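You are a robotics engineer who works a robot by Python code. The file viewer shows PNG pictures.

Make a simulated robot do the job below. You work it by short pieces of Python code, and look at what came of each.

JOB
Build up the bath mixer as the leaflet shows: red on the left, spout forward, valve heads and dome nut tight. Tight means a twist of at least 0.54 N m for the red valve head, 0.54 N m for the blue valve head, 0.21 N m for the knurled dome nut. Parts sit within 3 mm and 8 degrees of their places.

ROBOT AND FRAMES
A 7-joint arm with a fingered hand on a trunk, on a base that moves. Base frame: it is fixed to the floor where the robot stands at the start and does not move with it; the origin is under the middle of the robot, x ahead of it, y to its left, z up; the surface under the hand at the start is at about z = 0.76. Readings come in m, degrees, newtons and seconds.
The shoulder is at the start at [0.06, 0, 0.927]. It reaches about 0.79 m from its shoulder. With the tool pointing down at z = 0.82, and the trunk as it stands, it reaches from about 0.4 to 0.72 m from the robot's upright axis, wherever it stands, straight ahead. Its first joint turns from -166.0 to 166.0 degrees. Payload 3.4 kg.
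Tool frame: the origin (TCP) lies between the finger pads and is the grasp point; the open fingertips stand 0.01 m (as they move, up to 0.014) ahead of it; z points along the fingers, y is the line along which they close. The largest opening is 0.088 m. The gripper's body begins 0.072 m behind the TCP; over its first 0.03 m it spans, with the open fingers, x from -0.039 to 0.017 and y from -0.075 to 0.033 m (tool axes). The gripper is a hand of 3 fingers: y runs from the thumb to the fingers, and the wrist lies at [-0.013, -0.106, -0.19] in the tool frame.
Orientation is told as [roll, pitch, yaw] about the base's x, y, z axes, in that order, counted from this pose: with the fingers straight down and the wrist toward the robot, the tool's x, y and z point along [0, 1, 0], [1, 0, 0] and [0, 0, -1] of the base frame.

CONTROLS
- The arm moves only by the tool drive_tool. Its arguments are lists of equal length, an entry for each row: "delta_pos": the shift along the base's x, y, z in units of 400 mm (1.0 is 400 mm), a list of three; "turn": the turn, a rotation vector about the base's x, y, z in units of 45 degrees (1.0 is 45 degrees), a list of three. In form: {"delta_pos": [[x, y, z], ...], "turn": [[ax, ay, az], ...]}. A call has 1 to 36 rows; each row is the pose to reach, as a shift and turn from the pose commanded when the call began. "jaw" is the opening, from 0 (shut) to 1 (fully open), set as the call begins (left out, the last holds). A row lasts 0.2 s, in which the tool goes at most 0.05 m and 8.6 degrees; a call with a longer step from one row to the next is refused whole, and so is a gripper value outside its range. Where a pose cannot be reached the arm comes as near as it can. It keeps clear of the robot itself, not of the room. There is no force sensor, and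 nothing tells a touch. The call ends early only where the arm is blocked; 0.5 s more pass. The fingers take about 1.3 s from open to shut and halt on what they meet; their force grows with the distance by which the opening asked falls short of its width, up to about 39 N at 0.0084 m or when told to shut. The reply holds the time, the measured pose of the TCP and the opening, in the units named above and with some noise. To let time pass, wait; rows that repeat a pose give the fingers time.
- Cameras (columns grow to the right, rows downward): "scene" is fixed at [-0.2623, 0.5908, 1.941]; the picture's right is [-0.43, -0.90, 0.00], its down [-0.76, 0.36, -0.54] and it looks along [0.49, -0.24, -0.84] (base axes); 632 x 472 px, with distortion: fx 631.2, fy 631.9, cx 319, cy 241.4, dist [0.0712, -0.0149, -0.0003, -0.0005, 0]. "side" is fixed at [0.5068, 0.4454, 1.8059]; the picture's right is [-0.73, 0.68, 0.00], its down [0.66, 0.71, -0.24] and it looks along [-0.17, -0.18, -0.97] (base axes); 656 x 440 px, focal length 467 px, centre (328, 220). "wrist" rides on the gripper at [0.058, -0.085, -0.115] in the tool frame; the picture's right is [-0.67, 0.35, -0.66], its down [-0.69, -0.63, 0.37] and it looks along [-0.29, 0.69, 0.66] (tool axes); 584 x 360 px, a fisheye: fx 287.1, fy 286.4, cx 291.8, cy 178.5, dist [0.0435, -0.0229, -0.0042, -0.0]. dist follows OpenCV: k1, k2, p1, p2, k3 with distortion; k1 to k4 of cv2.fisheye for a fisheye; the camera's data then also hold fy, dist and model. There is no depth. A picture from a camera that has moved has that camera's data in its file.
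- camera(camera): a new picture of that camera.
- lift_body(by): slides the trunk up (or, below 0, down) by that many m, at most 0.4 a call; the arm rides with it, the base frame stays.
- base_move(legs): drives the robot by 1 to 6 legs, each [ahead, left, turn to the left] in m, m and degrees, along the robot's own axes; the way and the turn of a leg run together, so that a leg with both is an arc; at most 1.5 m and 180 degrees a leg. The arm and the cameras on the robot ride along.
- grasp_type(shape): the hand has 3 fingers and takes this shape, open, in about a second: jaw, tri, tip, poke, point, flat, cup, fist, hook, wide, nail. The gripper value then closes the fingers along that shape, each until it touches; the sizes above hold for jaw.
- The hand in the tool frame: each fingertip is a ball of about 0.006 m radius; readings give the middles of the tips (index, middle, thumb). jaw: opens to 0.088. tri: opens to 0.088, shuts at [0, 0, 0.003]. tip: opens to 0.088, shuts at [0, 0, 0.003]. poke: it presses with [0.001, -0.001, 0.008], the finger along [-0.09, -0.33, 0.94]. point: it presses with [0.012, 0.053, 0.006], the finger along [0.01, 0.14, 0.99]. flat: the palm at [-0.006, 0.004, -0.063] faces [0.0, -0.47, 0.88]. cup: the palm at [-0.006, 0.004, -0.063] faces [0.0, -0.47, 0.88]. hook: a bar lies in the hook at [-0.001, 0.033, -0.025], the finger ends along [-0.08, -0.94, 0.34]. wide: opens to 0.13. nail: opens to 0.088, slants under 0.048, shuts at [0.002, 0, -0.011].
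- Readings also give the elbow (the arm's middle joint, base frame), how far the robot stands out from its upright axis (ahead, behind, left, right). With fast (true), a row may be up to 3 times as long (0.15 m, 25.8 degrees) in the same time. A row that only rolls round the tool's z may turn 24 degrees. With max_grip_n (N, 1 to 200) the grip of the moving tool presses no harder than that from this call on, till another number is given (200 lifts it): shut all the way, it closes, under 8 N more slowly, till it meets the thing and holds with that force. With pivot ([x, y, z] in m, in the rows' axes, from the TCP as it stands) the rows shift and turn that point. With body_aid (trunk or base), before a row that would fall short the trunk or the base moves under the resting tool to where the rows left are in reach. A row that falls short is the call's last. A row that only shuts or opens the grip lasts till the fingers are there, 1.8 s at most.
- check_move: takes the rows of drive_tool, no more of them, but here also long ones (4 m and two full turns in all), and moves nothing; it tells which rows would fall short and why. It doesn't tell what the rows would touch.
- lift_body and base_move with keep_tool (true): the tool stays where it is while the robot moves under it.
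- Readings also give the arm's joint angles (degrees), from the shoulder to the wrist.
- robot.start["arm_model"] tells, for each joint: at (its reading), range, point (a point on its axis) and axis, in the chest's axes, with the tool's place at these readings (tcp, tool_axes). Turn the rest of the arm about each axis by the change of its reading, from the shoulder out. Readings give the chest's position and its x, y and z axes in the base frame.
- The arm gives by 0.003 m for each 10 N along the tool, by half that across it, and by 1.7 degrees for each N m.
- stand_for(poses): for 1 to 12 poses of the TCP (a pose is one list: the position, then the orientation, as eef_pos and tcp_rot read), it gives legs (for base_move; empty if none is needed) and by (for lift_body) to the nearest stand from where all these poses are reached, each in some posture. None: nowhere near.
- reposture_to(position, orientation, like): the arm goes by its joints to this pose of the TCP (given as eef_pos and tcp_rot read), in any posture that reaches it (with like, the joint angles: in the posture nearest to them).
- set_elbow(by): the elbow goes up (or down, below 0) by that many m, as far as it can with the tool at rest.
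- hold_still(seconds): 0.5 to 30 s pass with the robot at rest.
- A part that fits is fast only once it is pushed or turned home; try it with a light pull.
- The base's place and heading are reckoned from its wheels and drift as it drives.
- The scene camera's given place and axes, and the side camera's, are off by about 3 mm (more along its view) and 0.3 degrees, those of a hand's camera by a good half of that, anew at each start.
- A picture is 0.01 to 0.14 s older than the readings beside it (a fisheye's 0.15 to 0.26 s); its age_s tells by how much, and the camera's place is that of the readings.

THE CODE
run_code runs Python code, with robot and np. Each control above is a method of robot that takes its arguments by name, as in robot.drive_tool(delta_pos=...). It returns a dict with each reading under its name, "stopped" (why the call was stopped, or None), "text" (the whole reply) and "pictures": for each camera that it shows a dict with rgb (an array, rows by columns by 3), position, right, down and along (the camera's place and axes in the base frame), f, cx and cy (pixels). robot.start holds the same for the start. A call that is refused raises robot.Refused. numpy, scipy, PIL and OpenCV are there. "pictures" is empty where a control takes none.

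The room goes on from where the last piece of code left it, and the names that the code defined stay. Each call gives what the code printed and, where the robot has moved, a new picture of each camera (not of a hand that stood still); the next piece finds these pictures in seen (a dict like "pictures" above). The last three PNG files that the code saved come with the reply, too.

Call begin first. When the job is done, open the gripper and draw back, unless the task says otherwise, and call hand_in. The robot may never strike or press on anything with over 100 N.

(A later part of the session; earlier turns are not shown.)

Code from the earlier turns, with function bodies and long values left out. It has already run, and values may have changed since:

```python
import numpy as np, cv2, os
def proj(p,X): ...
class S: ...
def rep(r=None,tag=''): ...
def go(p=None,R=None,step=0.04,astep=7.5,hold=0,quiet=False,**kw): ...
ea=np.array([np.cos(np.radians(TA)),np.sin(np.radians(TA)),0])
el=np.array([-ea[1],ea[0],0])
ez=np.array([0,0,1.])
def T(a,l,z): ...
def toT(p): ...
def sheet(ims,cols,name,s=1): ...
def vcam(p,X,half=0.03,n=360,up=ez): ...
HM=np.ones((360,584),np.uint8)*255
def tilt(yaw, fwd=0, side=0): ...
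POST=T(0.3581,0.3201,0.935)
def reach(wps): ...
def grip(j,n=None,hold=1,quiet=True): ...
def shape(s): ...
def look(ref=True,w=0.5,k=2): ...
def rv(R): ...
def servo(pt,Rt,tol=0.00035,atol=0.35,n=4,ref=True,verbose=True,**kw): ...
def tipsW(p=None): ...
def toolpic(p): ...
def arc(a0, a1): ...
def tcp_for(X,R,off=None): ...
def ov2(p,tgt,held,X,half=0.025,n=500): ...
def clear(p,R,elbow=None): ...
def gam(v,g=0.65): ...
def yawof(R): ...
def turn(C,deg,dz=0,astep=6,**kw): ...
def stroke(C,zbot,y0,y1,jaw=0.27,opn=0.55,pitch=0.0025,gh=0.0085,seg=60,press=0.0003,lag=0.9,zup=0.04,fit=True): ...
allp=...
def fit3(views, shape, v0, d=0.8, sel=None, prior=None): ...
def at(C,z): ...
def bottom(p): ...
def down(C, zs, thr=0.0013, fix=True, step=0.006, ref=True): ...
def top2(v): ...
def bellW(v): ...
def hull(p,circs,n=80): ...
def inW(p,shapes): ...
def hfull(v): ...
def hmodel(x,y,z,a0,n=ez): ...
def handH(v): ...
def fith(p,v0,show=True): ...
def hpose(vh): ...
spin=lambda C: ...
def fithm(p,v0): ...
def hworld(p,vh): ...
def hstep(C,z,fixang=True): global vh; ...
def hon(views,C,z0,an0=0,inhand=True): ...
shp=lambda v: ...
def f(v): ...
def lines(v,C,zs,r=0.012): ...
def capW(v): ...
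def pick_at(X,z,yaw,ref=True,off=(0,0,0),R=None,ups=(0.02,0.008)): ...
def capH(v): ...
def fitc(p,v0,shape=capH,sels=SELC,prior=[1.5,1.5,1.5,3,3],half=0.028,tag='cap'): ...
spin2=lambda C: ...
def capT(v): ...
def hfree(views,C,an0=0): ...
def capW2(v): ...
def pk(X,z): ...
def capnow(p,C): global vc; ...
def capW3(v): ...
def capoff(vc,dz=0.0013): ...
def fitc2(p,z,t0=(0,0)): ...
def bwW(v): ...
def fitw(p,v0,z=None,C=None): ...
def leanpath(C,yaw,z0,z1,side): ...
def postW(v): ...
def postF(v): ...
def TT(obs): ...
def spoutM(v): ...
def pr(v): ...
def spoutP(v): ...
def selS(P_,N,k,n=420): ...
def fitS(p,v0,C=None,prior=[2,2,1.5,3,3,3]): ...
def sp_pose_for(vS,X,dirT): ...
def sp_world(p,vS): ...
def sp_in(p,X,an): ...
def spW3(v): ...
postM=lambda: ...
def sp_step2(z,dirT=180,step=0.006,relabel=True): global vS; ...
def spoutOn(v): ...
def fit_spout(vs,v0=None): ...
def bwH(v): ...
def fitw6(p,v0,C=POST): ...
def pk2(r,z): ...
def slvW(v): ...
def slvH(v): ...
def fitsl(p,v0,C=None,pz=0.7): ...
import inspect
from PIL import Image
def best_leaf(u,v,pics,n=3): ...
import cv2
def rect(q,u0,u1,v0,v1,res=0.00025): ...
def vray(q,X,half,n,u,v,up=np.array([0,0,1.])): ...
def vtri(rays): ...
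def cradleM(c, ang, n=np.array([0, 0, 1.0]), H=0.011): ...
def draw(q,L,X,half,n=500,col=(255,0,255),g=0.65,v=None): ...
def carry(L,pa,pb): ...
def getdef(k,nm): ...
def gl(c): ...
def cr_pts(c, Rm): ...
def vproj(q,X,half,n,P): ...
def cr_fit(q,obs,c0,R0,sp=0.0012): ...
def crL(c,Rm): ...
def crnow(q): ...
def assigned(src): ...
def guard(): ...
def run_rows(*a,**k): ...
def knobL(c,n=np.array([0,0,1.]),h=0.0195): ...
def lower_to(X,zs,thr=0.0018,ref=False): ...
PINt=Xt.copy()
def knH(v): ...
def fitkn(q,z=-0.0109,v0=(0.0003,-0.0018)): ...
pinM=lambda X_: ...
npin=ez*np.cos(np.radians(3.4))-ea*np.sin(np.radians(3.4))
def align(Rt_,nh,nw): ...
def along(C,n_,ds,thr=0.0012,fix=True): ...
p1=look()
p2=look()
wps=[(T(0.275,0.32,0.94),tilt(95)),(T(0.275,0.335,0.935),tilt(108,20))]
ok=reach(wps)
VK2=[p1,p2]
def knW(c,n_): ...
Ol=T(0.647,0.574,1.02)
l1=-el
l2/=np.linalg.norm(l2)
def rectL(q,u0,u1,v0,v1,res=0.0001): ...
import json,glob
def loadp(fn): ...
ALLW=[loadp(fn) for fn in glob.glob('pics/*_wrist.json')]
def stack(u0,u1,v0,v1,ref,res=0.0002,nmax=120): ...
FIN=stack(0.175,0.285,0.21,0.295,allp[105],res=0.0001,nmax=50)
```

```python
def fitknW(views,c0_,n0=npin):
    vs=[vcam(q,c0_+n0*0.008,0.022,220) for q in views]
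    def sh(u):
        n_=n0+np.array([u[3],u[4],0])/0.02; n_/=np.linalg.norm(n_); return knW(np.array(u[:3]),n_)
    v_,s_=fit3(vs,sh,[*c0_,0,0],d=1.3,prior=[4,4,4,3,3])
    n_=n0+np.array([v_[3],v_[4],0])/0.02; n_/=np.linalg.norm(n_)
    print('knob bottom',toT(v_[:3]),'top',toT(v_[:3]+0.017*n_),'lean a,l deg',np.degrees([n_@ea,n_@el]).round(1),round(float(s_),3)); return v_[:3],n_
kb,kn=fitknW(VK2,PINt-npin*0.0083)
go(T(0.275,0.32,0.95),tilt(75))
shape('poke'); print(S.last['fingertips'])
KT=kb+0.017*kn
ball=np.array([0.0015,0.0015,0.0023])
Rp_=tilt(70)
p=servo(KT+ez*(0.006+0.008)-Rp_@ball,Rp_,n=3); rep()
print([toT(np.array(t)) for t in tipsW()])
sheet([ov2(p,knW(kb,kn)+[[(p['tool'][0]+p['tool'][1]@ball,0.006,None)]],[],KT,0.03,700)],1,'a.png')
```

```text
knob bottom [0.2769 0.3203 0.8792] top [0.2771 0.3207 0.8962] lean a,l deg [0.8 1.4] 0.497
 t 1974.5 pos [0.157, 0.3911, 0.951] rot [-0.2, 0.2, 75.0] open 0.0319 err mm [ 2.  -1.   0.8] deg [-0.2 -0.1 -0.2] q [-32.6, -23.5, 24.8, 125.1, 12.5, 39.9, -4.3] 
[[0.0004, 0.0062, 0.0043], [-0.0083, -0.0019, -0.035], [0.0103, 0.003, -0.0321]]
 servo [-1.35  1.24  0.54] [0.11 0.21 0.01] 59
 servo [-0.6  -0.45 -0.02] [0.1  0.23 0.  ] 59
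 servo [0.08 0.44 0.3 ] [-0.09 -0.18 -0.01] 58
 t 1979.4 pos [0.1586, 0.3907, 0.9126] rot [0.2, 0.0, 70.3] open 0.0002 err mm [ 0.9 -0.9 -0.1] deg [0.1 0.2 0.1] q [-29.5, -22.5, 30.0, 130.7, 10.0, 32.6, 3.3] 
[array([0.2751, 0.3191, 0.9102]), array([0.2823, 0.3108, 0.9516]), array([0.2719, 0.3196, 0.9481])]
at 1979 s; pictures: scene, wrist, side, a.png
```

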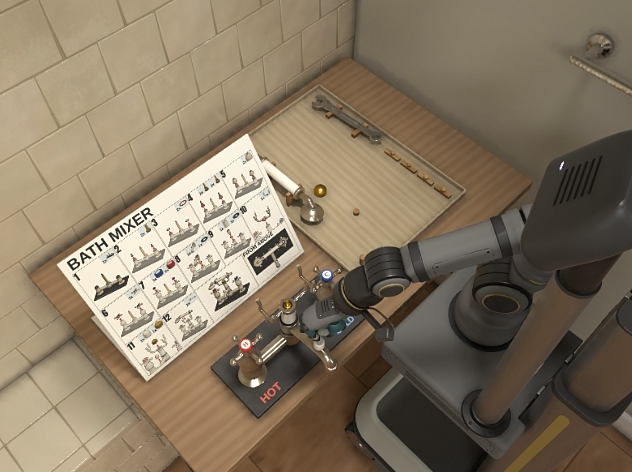

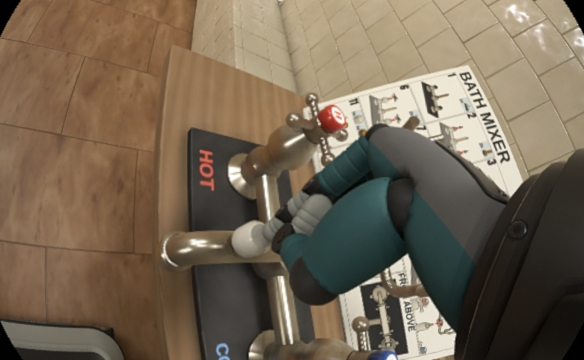

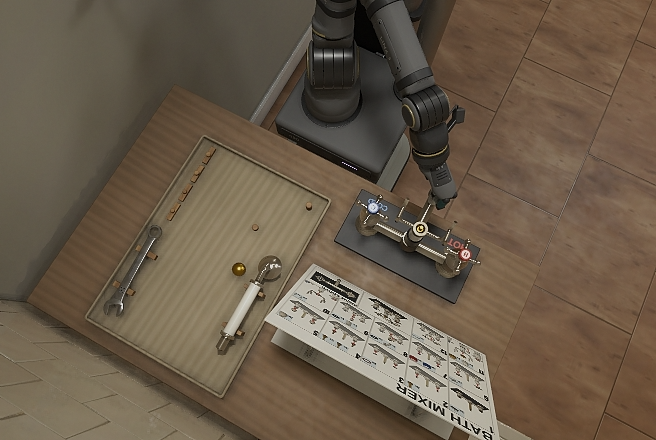

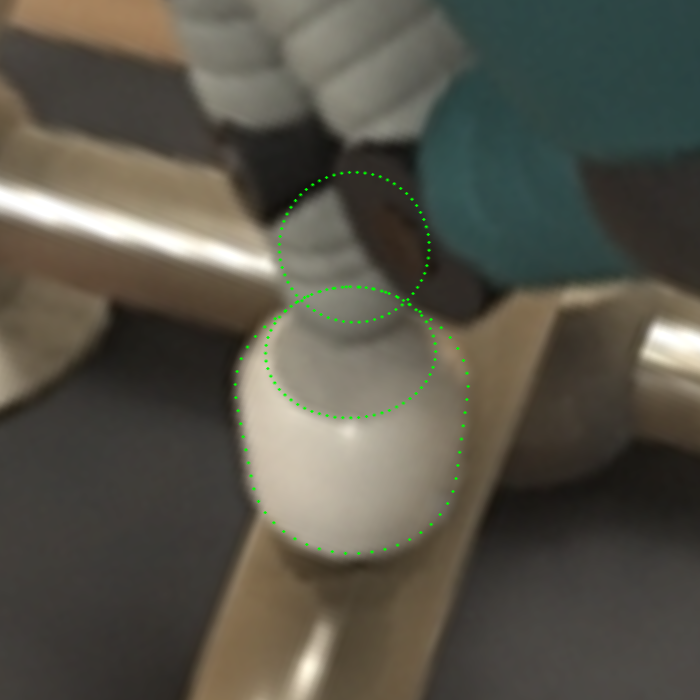

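```python
base_=S.p.copy(); out=[]
for d_ in (0.006,0.009,0.012,0.0145,0.017,0.019):
    go(base_-ez*d_+0.0005*ea,S.R,step=0.003,quiet=True); q=look(); out.append(q); e_=q['tool'][0]-S.p
    print(d_,'e',(np.array([e_@ea,e_@el,e_[2]])*1000).round(2),rv(q['tool'][1]@S.R.T).round(2),'tip',toT(np.array(tipsW()[0])),S.last['fingertips'][0])
    if e_[2]>0.0085 or np.hypot(e_[0],e_[1])>0.004: break
go(base_,S.R,step=0.004,quiet=True); out.append(look())
sheet([ov2(q,knW(kb,kn),[],KT-ez*0.006,0.025,400) for q in out],4,'a.png')
```

```text
0.006 e [-0.23  0.38  1.31] [0.08 0.24 0.04] tip [0.2756 0.3191 0.906 ] [0.0016, -0.0012, 0.0018]
0.009 e [-0.55  0.76  3.64] [0.27 0.21 0.01] tip [0.2753 0.3194 0.9053] [0.0016, -0.0012, 0.0018]
0.012 e [-0.49  1.55  6.69] [ 0.54  0.16 -0.03] tip [0.2754 0.3202 0.9054] [0.0016, -0.0012, 0.0018]
0.0145 e [-0.24  1.85  8.79] [0.71 0.2  0.03] tip [0.2756 0.3205 0.905 ] [0.0016, -0.0012, 0.0018]
at 1986 s; pictures: scene, wrist, side, a.png
```

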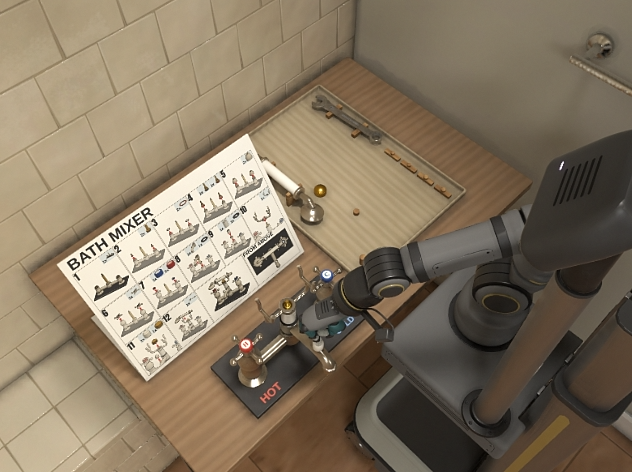

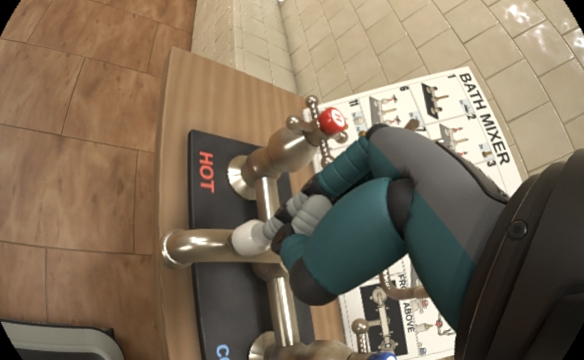

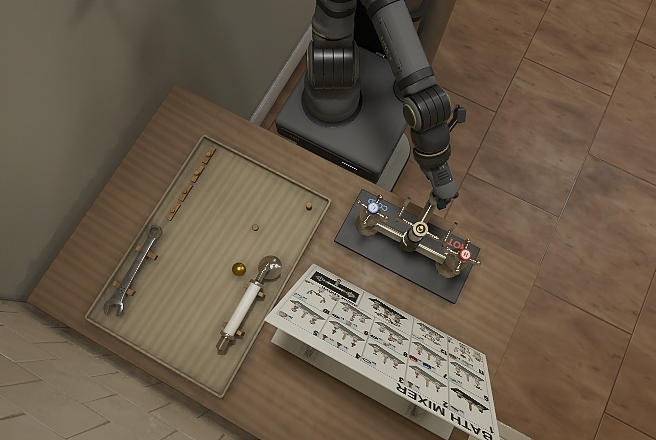

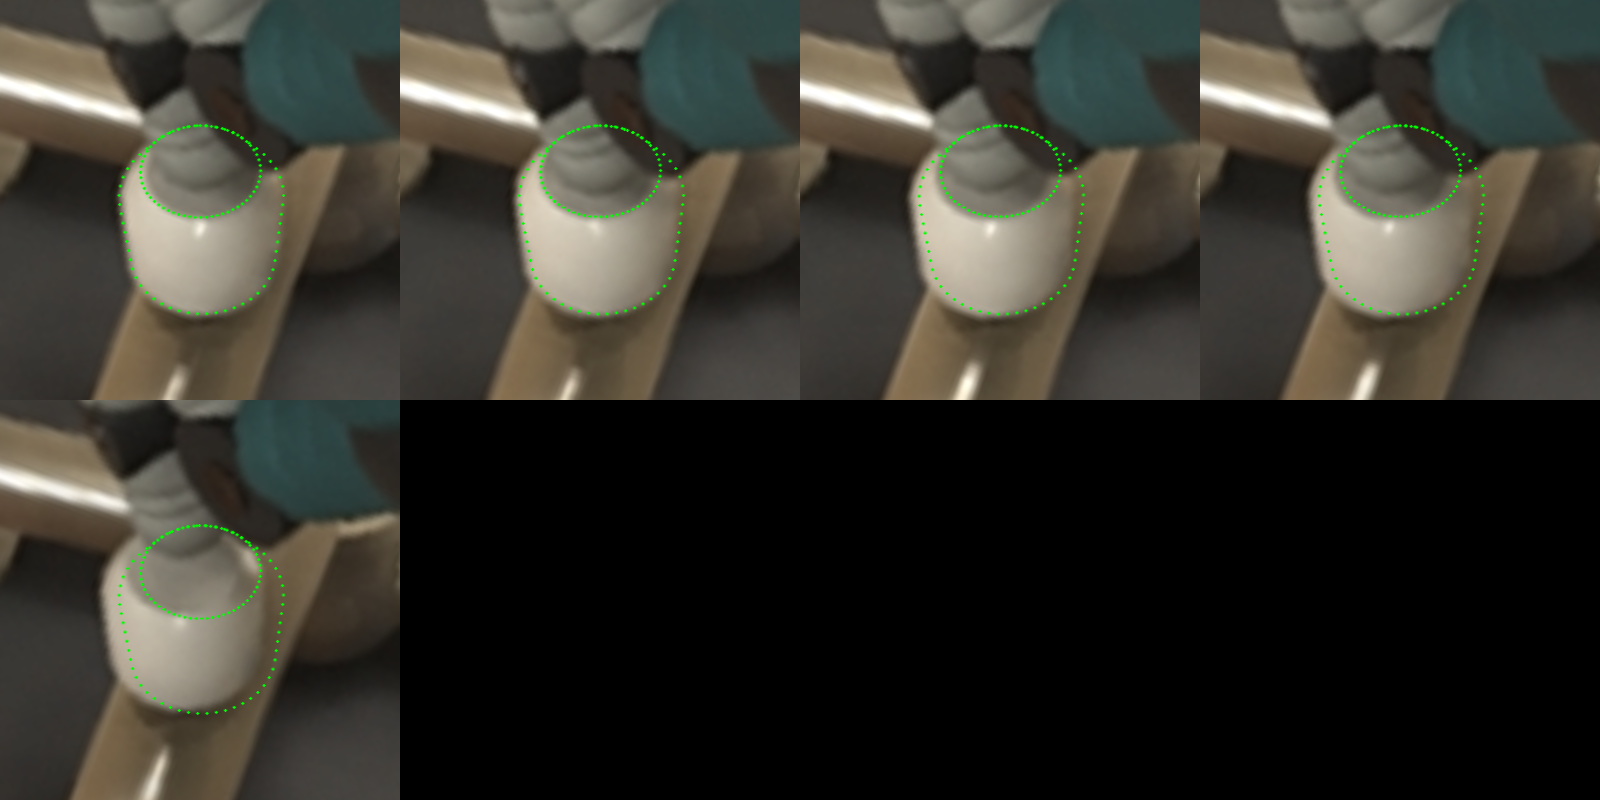

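```python
go(S.p+ez*0.05,S.R,quiet=True)
go(T(0.28,0.30,1.02),tilt(65),quiet=True)
wps=[(T(0.40,0.18,1.03),tilt(60)),(T(0.52,0.02,1.0),tilt(50)),(T(0.58,0.0,0.93),tilt(50))]
ok=reach(wps); print(ok)
for w_ in wps: go(*w_,quiet=True)
shape('tri'); grip(0.5,n=200)
NUT=T(0.5845,0.0148,0.7645)
wps=[(at(NUT,0.87),tilt(60)),(at(NUT,0.86),tilt(20)),(at(NUT,0.86),tilt(-10)),(at(NUT,0.82),tilt(20))]
ok=reach(wps); print(ok,[clear(*w_) for w_ in wps])
VN=[]
for w_ in wps:
    go(*w_); VN.append(look(False))
sheet([gam(vcam(q,at(NUT,0.773),0.025,500)) for q in VN],2,'a.png')
```

```text
(True, 'every row is in reach\nfingertips at the last pose, as now bent (base frame): [[0.546, 0.19, 0.928], [0.551, 0.18, 0.971], [0.542, 0.19, 0.966]]')
(True, 'every row is in reach\nfingertips at the last pose, as now bent (base frame): [[0.57, 0.22, 0.817], [0.575, 0.207, 0.817], [0.52, 0.194, 0.819]]') [{'cam': np.float64(0.163), 'wrist': np.float64(0.196), 'body': np.float64(0.129), 'fore': np.float64(0.206), 'tips': np.float64(0.088)}, {'cam': np.float64(0.103), 'wrist': np.float64(0.162), 'body': np.float64(0.111), 'fore': np.float64(0.172), 'tips': np.float64(0.126)}, {'cam': np.float64(0.055), 'wrist': np.float64(0.124), 'body': np.float64(0.091), 'fore': np.float64(0.134), 'tips': np.float64(0.101)}, {'cam': np.float64(0.088), 'wrist': np.float64(0.148), 'body': np.float64(0.104), 'fore': np.float64(0.158), 'tips': np.float64(0.126)}]
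 t 1996.5 pos [0.5471, 0.2035, 0.8708] rot [0.4, 0.0, 60.1] open 0.0437 err mm [ 0.3 -0.3  0.6] deg [ 0.2  0.3 -0.1] q [-10.7, 17.9, -23.5, 99.8, 49.2, 49.7, -79.8] 
 t 1998.6 pos [0.5465, 0.2035, 0.8616] rot [0.6, 0.1, 20.0] open 0.0437 err mm [-0.3 -0.3  1.4] deg [ 0.5  0.3 -0.2] q [-33.1, 11.2, -36.0, 111.4, 20.1, 23.5, -17.2] 
 t 2000.4 pos [0.5456, 0.2043, 0.859] rot [0.6, -0.1, -9.8] open 0.0437 err mm [-1.2  0.5 -1.2] deg [ 0.6 -0.2 -0. ] q [-65.1, 22.5, -65.3, 109.4, 0.0, 29.1, 36.2] 
 t 2002.5 pos [0.5463, 0.2057, 0.8218] rot [0.4, 0.0, 20.4] open 0.0437 err mm [-0.5  1.9  1.6] deg [0.4 0.1 0.2] q [-22.3, 14.5, -24.3, 114.4, 24.6, 16.6, -22.1]
at 2003 s; pictures: scene, wrist, side, a.png
```

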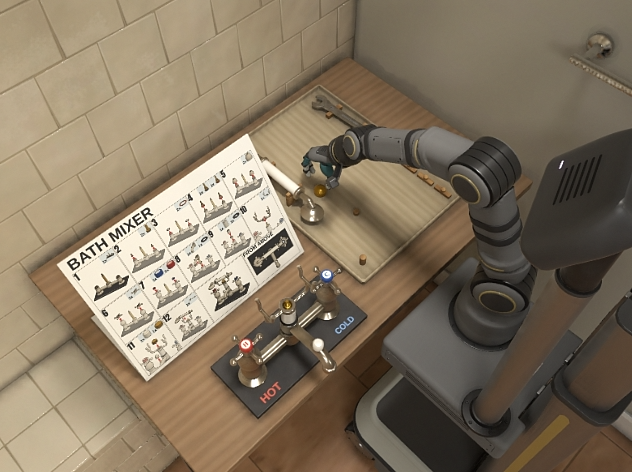

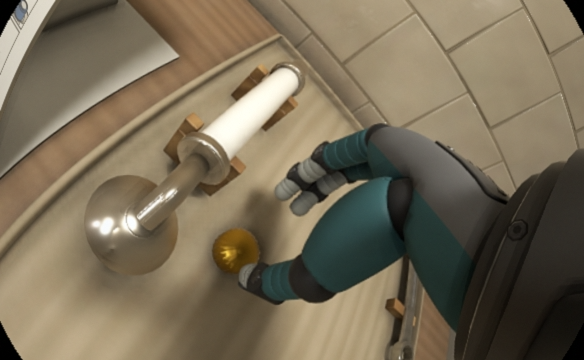

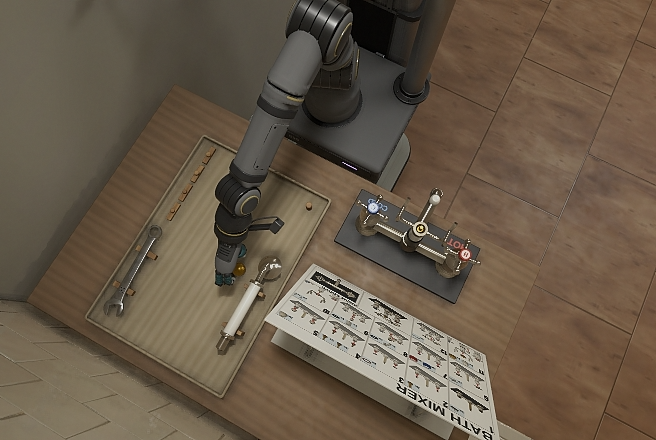

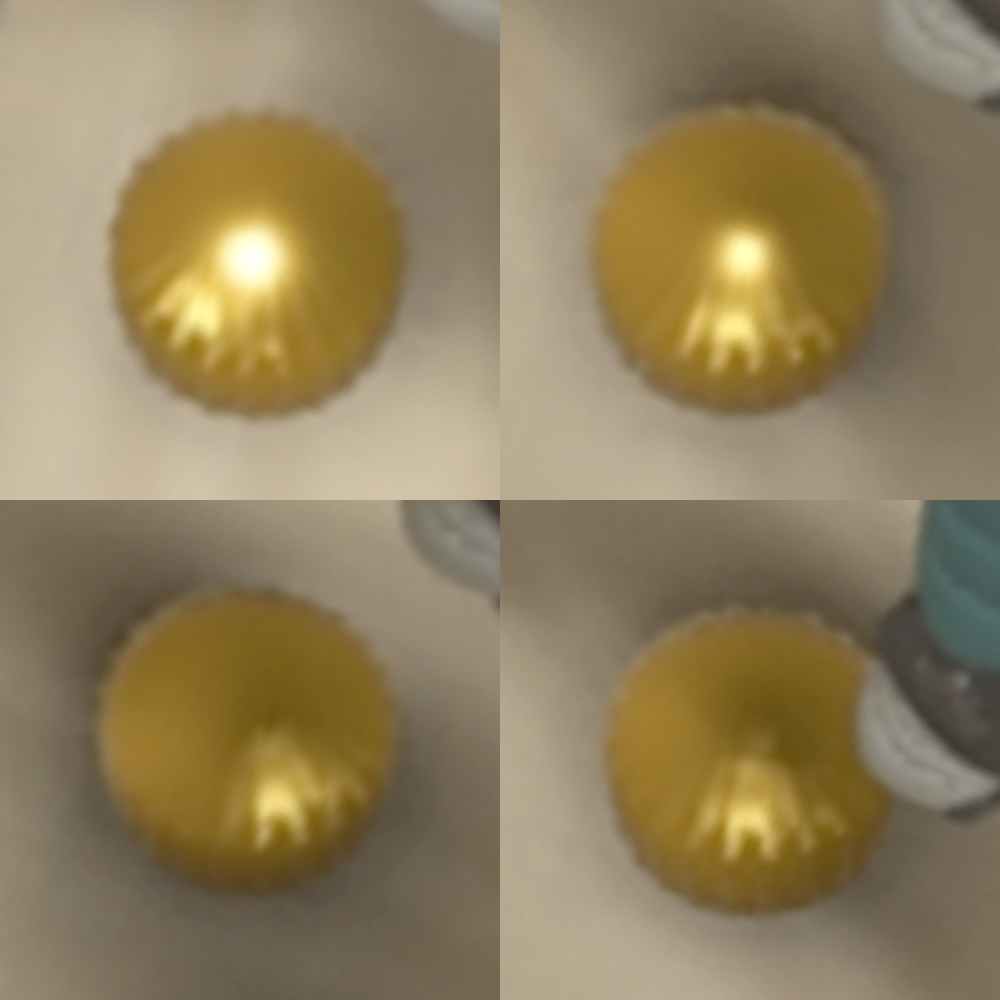

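```python
def nutW(c,n_=ez,r=0.0147,h=0.0115): return [[(c,r,n_),(c+h*n_,r,n_),(c+(h+0.003)*n_,0.0105,n_),(c+(h+0.005)*n_,0.004,n_)]]
vs=[vcam(q,at(NUT,0.773),0.025,220) for q in VN]
v_,s_=fit3(vs,lambda u:nutW(np.array([u[0],u[1],u[2]]),ez,u[3],u[4]),[*NUT,0.0147,0.0115],d=1.3,prior=[5,5,2,2,3])
print(toT(v_[:3]),v_[3:],s_)
for q in vs:
    u_,s_=fit3([q],lambda u:nutW(np.array([u[0],u[1],0.7645]),ez,v_[3],v_[4]),v_[:2],d=1.3); print(toT(at(u_,0)),s_)
NR,NH=v_[3:]
sheet([ov2(q,nutW(v_[:3],ez,NR,NH),[],at(NUT,0.773),0.025,500) for q in VN],2,'a.png')
base_w=[(T(0.52,0.02,1.0),tilt(40)),(T(0.43,0.17,1.02),tilt(50)),(at(POST,1.02),tilt(50)),(at(POST,0.94),tilt(55))]
for yw in (10,0,-10,-20):
    print(yw,reach(base_w+[(at(POST,0.94),tilt(20)),(at(POST,0.936),tilt(yw))]))
```

```text
[0.5852 0.0141 0.7637] [0.0145 0.0109] 0.4284479164680683
[0.5845 0.0141 0.    ] 0.6290391
[0.5856 0.0152 0.    ] 0.46121407
[0.5863 0.0127 0.    ] 0.43341237
[0.5846 0.0142 0.    ] 0.47058877
10 (True, 'every row is in reach\nfingertips at the last pose, as now bent (base frame): [[0.259, 0.431, 0.933], [0.262, 0.417, 0.933], [0.206, 0.414, 0.935]]')
0 (True, 'every row is in reach\nfingertips at the last pose, as now bent (base frame): [[0.261, 0.426, 0.933], [0.261, 0.412, 0.933], [0.205, 0.419, 0.935]]')
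-10 (True, 'every row is in reach\nfingertips at the last pose, as now bent (base frame): [[0.262, 0.421, 0.933], [0.259, 0.407, 0.933], [0.206, 0.424, 0.935]]')
-20 (True, 'every row is in reach\nfingertips at the last pose, as now bent (base frame): [[0.262, 0.416, 0.933], [0.257, 0.403, 0.933], [0.207, 0.429, 0.935]]')
at 2003 s; pictures: scene, wrist, side, a.png
```

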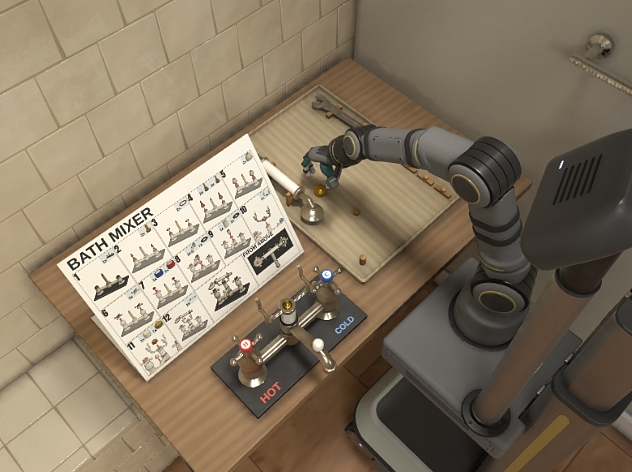

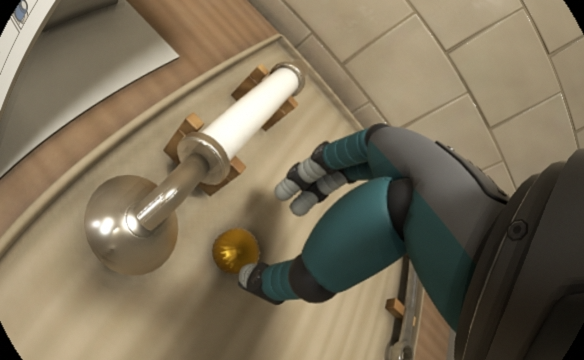

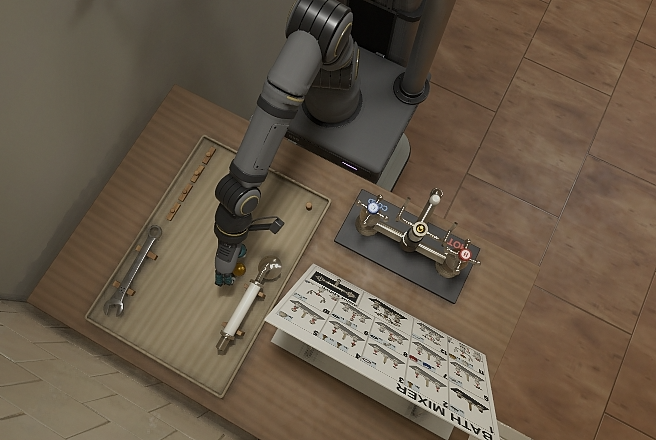

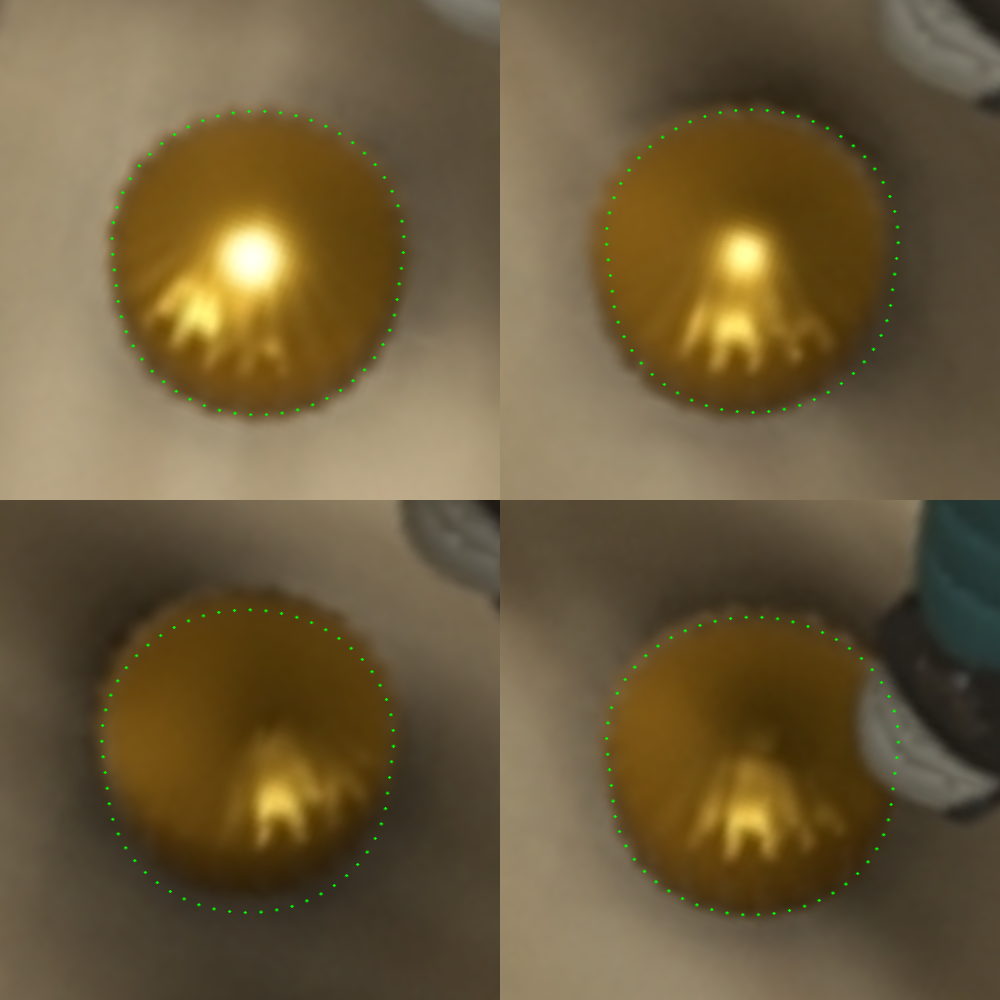

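```python
NUT=T(0.5848,0.0142,0.764)
p=servo(at(NUT,0.795),tilt(30),ref=False,n=3)
u_,s_=fit3([vcam(p,at(NUT,0.773),0.025,220)],lambda u:nutW(np.array([u[0],u[1],0.764]),ez,NR,NH),NUT[:2],d=1.3,sel=arc(80,280),prior=[2,2]); print(toT(at(u_,0)),s_)
NUT=at(0.5*(NUT[:2]+u_),0.764)
out=lower_to(NUT,[0.782,0.777,0.7745],thr=0.002)
print([toT(np.array(t)) for t in tipsW()])
grip(0.36,n=16,hold=1); grip(0.22,n=16,hold=3)
pg=look(False); print(toT(pg['tool'][0]),S.last['opening'],S.last['fingertips'])
go(S.p+ez*0.012,S.R,step=0.004,quiet=True); p1=look(False); print(S.last['opening'],S.last['fingertips'])
go(S.p+ez*0.03,S.R,step=0.012,quiet=True); p2=look(False); print(S.last['opening'],S.last['fingertips'])
sheet([ov2(q,nutW(NUT,ez,NR,NH),[],q['tool'][0],0.03,500) for q in (out[-1],pg,p1,p2)],2,'a.png')
```

```text
servo [ 1.11 -1.73  0.42] [-0.18 -0.23  0.05] None
 servo [-0.39  1.42 -1.04] [-0.05  0.18  0.1 ] None
 servo [0.51 1.11 0.99] [-0.13 -0.22  0.13] None
[0.5846 0.0136 0.    ] 0.3520568500163554
z 0.782 err [0.7 1.1 0.2] vs cmd [ 0.3  0.2 -0.8] [ 0.22  0.3  -0.1 ]
z 0.777 err [-1.3 -0.1 -1.6] vs cmd [-1.2 -0.2 -2.5] [ 0.24  0.3  -0.09]
z 0.7745 err [1.2 0.5 2.1] vs cmd [ 0.4  0.3 -0.4] [ 0.23  0.16 -0.06]
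contact?
[array([0.612 , 0.027 , 0.7729]), array([0.6143, 0.0128, 0.7737]), array([0.5591, 0.008 , 0.7739])]
[0.5861 0.0139 0.7763] 0.0225 [[0.0083, 0.0176, 0.0028], [-0.0073, 0.0178, 0.0026], [-0.0001, -0.0183, 0.002]]
0.0225 [[0.0083, 0.0176, 0.0028], [-0.0073, 0.0178, 0.0026], [-0.0001, -0.0183, 0.002]]
0.0225 [[0.0083, 0.0176, 0.0028], [-0.0073, 0.0178, 0.0026], [-0.0001, -0.0183, 0.002]]
at 2016 s; pictures: scene, wrist, side, a.png
```

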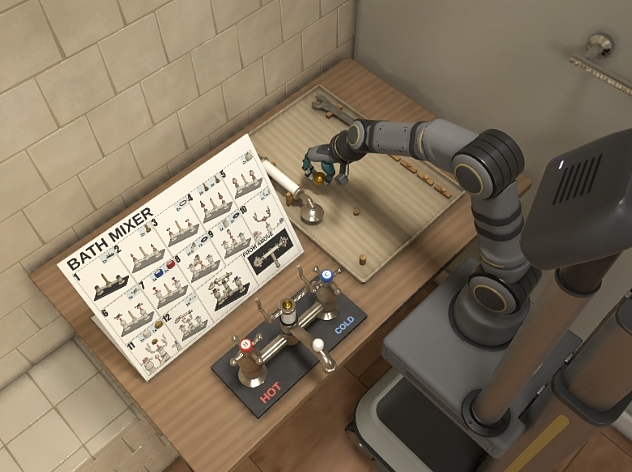

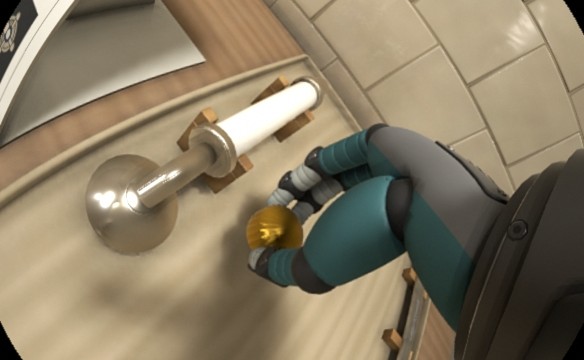

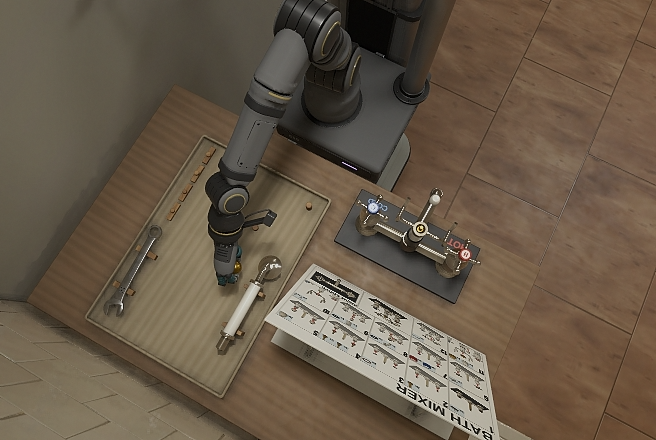

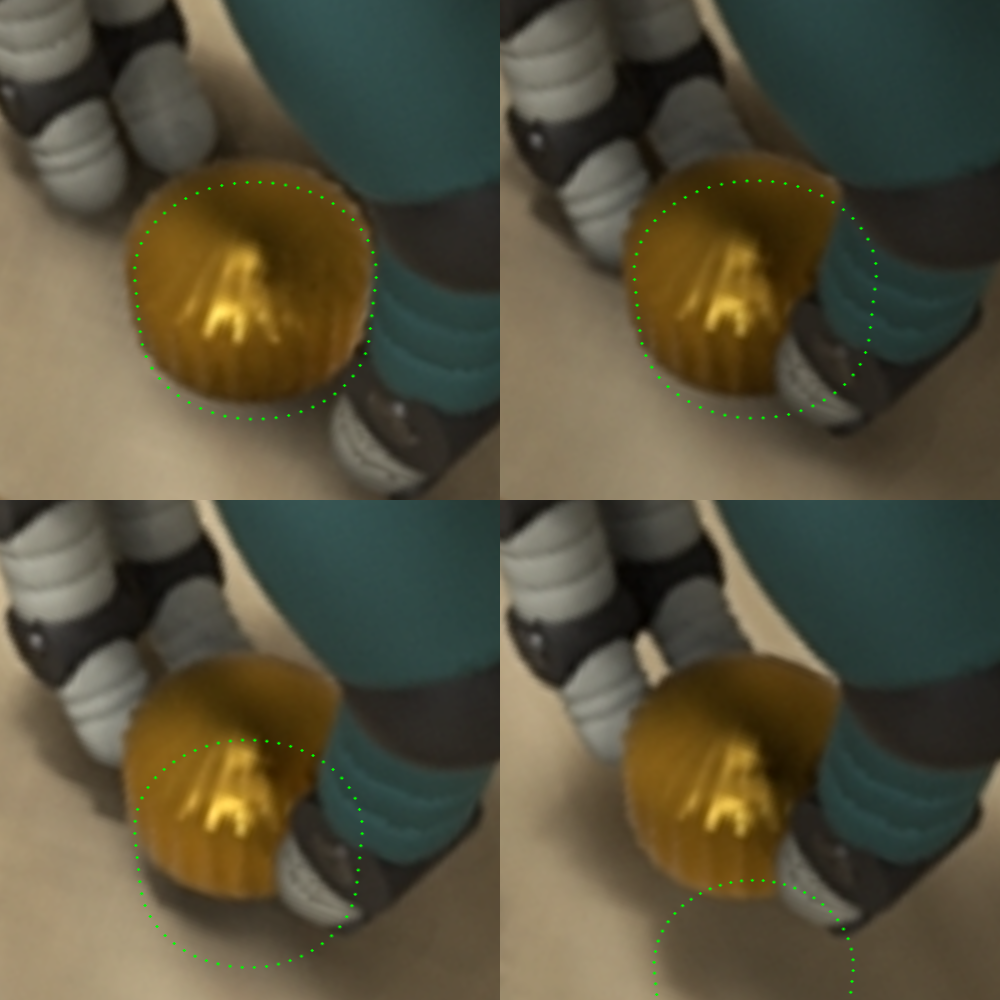

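```python
wps=[(T(0.57,0.0,0.90),tilt(30)),(T(0.52,0.03,1.0),tilt(40)),(T(0.43,0.17,1.02),tilt(45)),(at(POST,1.02),tilt(40)),(at(POST,0.975),tilt(35))]
ok=reach(wps); print(ok)
for w_ in wps: go(*w_,quiet=True)
p=look(); rep(); print(S.last['fingertips'])
def nutH(v):
    n_=np.array([v[3],v[4],0.02]); n_/=np.linalg.norm(n_); return nutW(np.array(v[:3]),n_,NR,NH)
def fitnut(q,z=None,v0=(-0.0003,-0.0004,-0.0102),quiet=False):
    vv_=vcam(toolpic(q),np.array([0,0,-0.003]),0.028,240); sel=arc(75,300)
    if z is None:
        v_,s_=fit3([vv_],lambda u:nutH([*u,0,0]),v0,d=1.3,sel=sel,prior=[0.8,0.8,6]); v_=np.r_[v_,0,0]
    else:
        v_,s_=fit3([vv_],lambda u:nutH([u[0],u[1],z,0,0]),v0[:2],d=1.3,sel=sel,prior=[4,4]); v_=np.r_[v_,z,0,0]
    if not quiet: print('nut',(v_[:3]*1000).round(2),round(float(s_),3))
    return v_
vn2=fitnut(p2); vn=fitnut(p)
sheet([ov2(p2,[],nutH(vn2),p2['tool'][0],0.025,600),ov2(p,postM(),nutH(vn),p['tool'][0]-ez*0.022,0.04,600)],2,'a.png')
```

```text
(True, 'every row is in reach\nfingertips at the last pose, as now bent (base frame): [[0.243, 0.435, 0.972], [0.252, 0.423, 0.972], [0.219, 0.408, 0.973]]')
 t 2023.1 pos [0.2327, 0.4183, 0.9761] rot [0.0, -0.3, 35.5] open 0.0227 err mm [-0.9 -0.9  0.9] deg [ 0.2 -0.2  0.3] q [-15.1, -11.2, 42.8, 109.0, -20.9, 52.6, 51.4] 
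[[0.0083, 0.0176, 0.0028], [-0.0073, 0.0178, 0.0026], [0.0007, -0.0181, 0.0021]]
nut [-0.39 -0.69 -9.74] 0.371
nut [  0.28  -0.62 -10.07] 0.397
at 2023 s; pictures: scene, wrist, side, a.png
```

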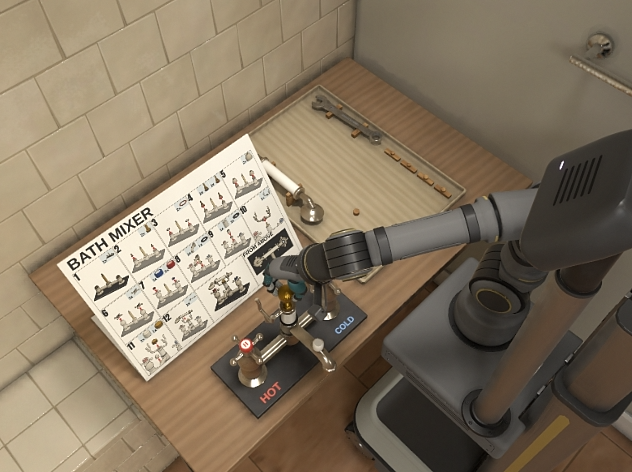

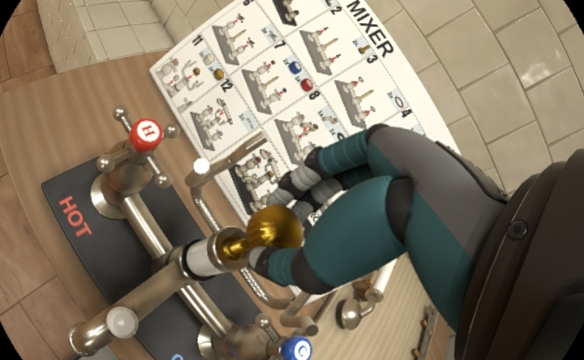

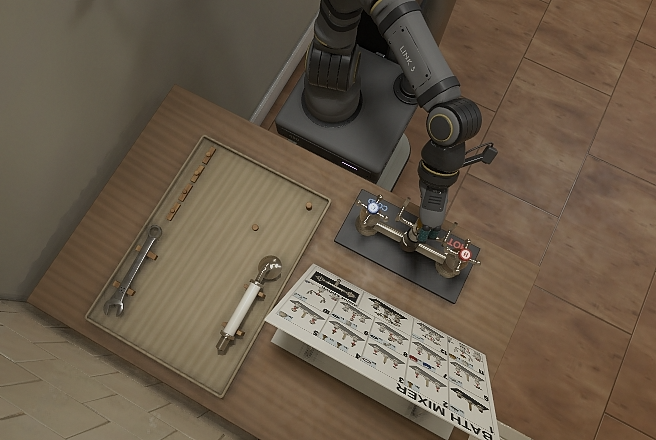

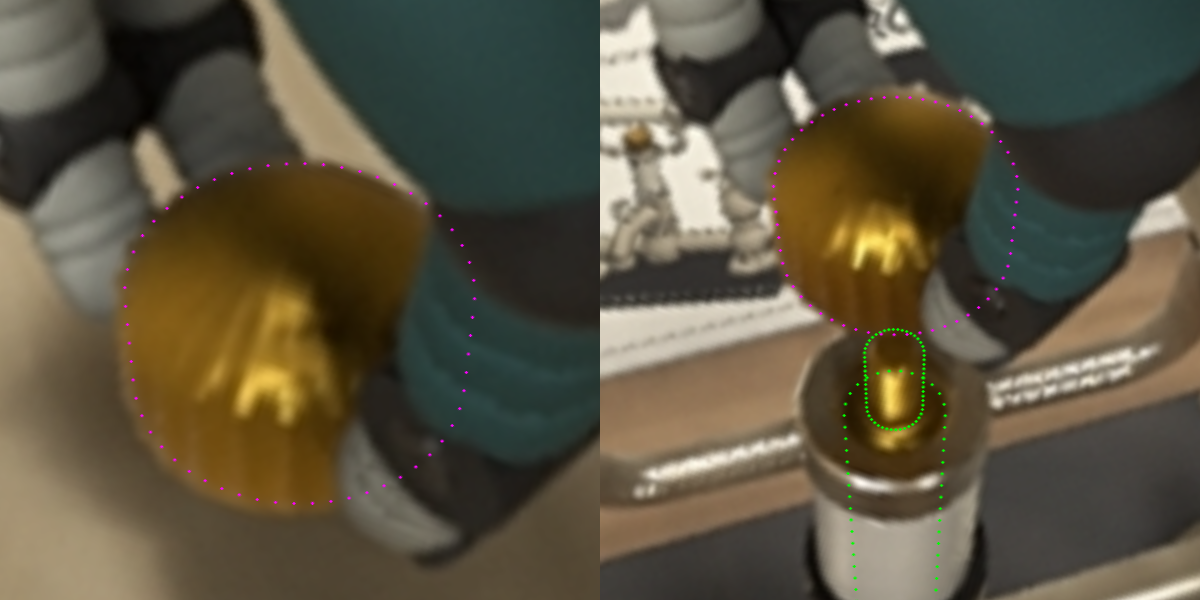

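```python
vv_=vcam(toolpic(p),np.array([0,0,-0.003]),0.028,240)
v_,s_=fit3([vv_],lambda u:nutW(np.array(u[:3]),ez,u[3],u[4]),[0.0002,-0.0006,-0.0101,0.0149,0.0112],d=1.3,sel=arc(75,300),prior=[0.8,0.8,4,0.6,2]); print(v_*1000,s_)
NR,NH=v_[3:]; S.off=v_[:3].copy()
Rn=tilt(52)
p=servo(tcp_for(at(POST,0.95),Rn),Rn,n=3)
out=down(POST,[0.942,0.939,0.937,0.935,0.933,0.931,0.929,0.927],thr=0.0011)
vns=[fitnut(q,S.off[2],S.off) for q in [p]+out]
sheet([ov2(q,postM(),nutH(v_),at(POST,0.94),0.03,400) for q,v_ in zip([p]+out,vns)],4,'a.png')
```

```text
[  0.1239  -0.586  -10.0146  14.8194  11.159 ] 0.40872954066596806
 servo [ 0.37  0.06 -0.15] [-0.01 -0.05  0.07] 88
 servo [ 0.39  0.07 -0.15] [-0.01 -0.04  0.09] 88
 servo [ 0.51 -0.14 -0.32] [ 0.    0.02 -0.41] 89
z 942.0 e [ 0.42  0.18 -1.02] rot [-0.02 -0.01  0.41] bottom [  0.4   0.2 941. ] open 0.0227 lm 84
z 939.0 e [-0.28  0.04 -0.6 ] rot [-0.04 -0.02  0.41] bottom [ -0.3   0.  938.4] open 0.0227 lm 87
z 937.0 e [-0.34  0.02  0.11] rot [-0.01 -0.02  0.42] bottom [ -0.3   0.  937.1] open 0.0227 lm 87
z 935.0 e [ 0.01 -0.29 -0.38] rot [-0.02 -0.02  0.41] bottom [  0.   -0.3 934.6] open 0.022 lm 85
z 933.0 e [-0.46 -0.21 -0.11] rot [ 0.06 -0.08  0.44] bottom [ -0.5  -0.2 932.9] open 0.0219 lm 85
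z 931.0 e [-0.22  0.1   1.49] rot [ 0.14 -0.1   0.31] bottom [ -0.2   0.1 932.5] open 0.022 lm 84
contact
nut [  0.1   -0.83 -10.01] 0.46
nut [  0.14  -0.74 -10.01] 0.483
nut [ -0.04  -0.74 -10.01] 0.479
nut [ -0.01  -0.77 -10.01] 0.473
nut [  0.41   0.13 -10.01] 0.471
nut [  0.21   0.01 -10.01] 0.485
nut [  0.12   0.14 -10.01] 0.492
at 2034 s; pictures: scene, wrist, side, a.png
```

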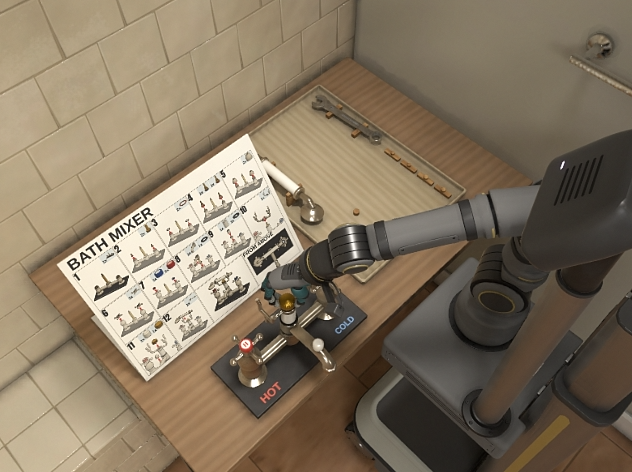

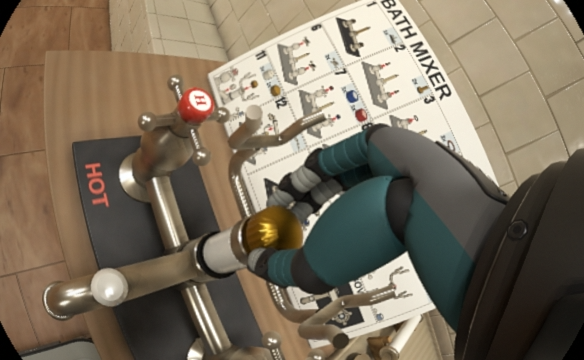

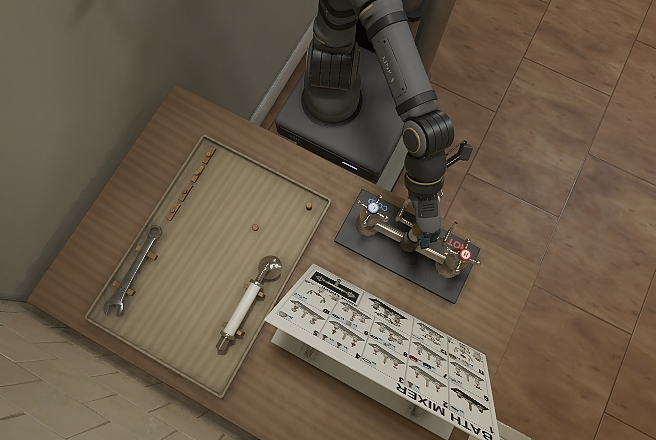

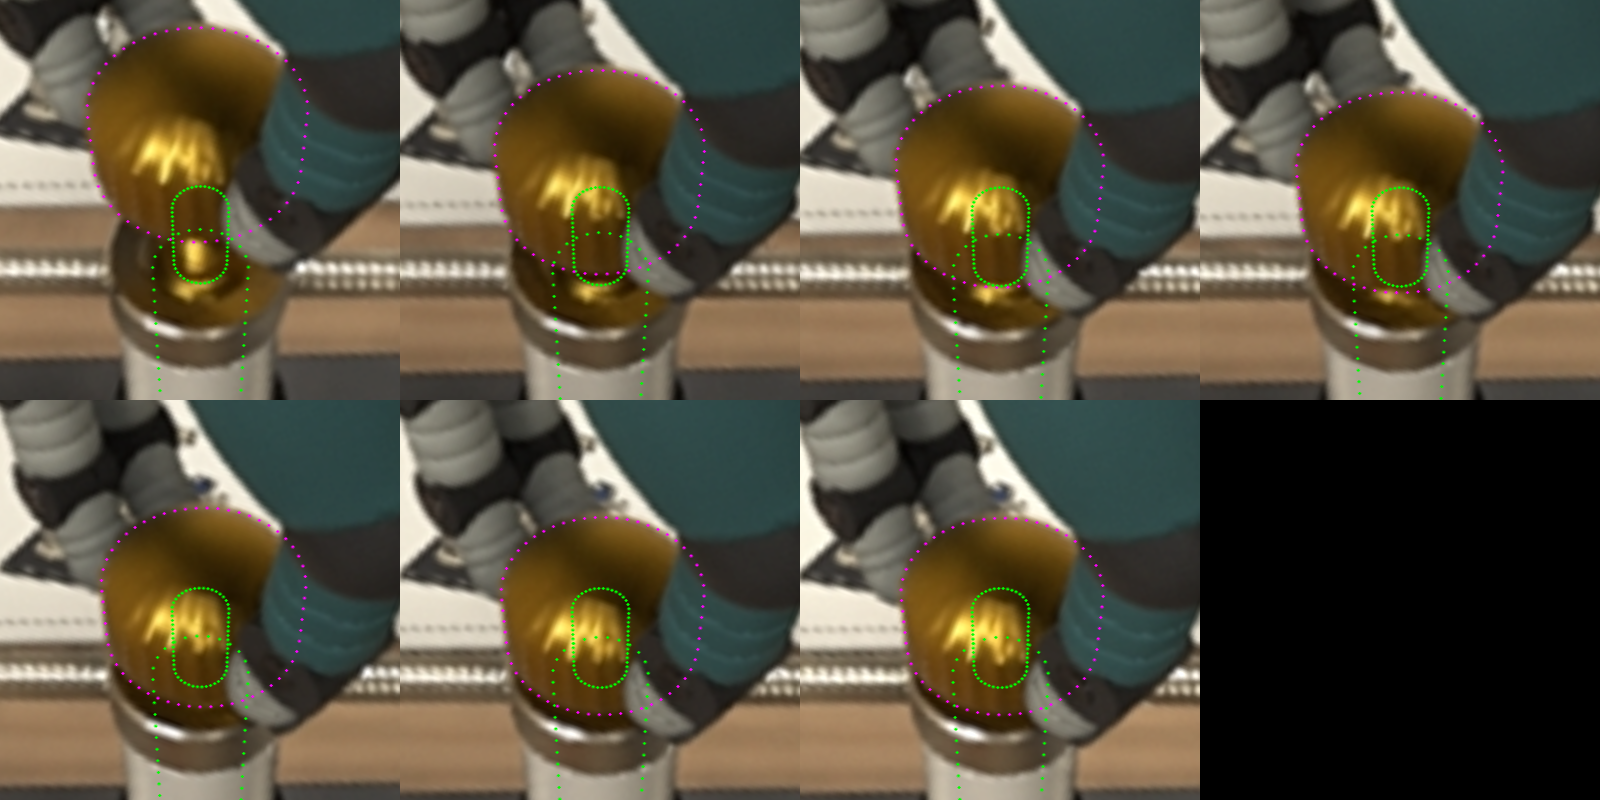

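```python
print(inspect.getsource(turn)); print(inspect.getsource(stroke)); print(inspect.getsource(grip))
S.off=np.array([0.0001,-0.0001,-0.0100])
def nutz(q):
    # height of the nut's bottom, from its outline, assuming that it is on the post's axis
    vv_=vcam(q,at(POST,0.936),0.026,240); sel=arc(75,300)
    z0=bottom(q)[2] if S.last['opening']<0.03 else S.nz
    v_,s_=fit3([vv_],lambda u:nutW(at(POST,u[0])+u[1]*vv_['right'],ez,NR,NH),[z0,0],d=1.3,sel=sel,prior=[5,2]); return v_[0],v_[1],s_
def stn(q,tag=''):
    tp,tR=q['tool']; e_=tp-S.p; z_,x_,s_=nutz(q)
    print(tag,'yaw %.0f'%yawof(S.R),'e',(e_*1000).round(1),'rot',rv(tR@S.R.T).round(2),'hand z %.1f'%(bottom(q)[2]*1000),'nut z %.2f x %.1f s %.2f'%(z_*1000,x_*1000,s_),'open',S.last['opening'],q['nlm']); return e_,rv(tR@S.R.T),z_
go(S.p-ez*0.0006,S.R,quiet=True); out=[look()]; stn(out[-1])
for i_ in range(4):
    turn(at(POST,S.p[2]),-16,dz=-0.0001,quiet=True); q=look(); out.append(q); e_,r_,z_=stn(q)
    if np.hypot(*e_[:2])>0.0025 or abs(r_[2])>0.9: break
sheet([gam(vcam(q,at(POST,0.95),0.075,500)) for q in out],3,'a.png')
```

```text
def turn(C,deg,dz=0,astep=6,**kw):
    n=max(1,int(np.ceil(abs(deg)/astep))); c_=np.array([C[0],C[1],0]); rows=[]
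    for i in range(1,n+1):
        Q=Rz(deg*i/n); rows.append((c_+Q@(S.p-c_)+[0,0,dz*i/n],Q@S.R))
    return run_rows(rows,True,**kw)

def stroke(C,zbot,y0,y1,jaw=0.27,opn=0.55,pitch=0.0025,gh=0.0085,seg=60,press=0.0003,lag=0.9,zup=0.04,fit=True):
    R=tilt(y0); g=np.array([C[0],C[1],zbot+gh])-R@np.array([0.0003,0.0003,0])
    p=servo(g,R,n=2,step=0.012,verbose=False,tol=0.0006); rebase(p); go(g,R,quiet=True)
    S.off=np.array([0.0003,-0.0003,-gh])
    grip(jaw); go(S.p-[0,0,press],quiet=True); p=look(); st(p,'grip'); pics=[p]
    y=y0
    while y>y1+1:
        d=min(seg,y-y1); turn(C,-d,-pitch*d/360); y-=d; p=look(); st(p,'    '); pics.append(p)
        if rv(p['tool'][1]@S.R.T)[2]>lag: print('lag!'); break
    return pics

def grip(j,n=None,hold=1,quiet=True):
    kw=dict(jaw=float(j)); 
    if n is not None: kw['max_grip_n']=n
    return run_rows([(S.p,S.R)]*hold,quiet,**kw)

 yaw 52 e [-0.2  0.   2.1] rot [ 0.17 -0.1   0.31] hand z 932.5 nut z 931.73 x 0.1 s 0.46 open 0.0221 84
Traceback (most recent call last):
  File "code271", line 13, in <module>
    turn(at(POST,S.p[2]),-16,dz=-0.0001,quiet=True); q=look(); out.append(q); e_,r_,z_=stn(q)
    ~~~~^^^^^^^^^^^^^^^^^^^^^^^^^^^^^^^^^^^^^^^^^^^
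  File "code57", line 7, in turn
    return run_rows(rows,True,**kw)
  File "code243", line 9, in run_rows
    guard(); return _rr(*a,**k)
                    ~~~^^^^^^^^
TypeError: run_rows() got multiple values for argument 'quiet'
at 2034 s; pictures: scene, wrist, side
```

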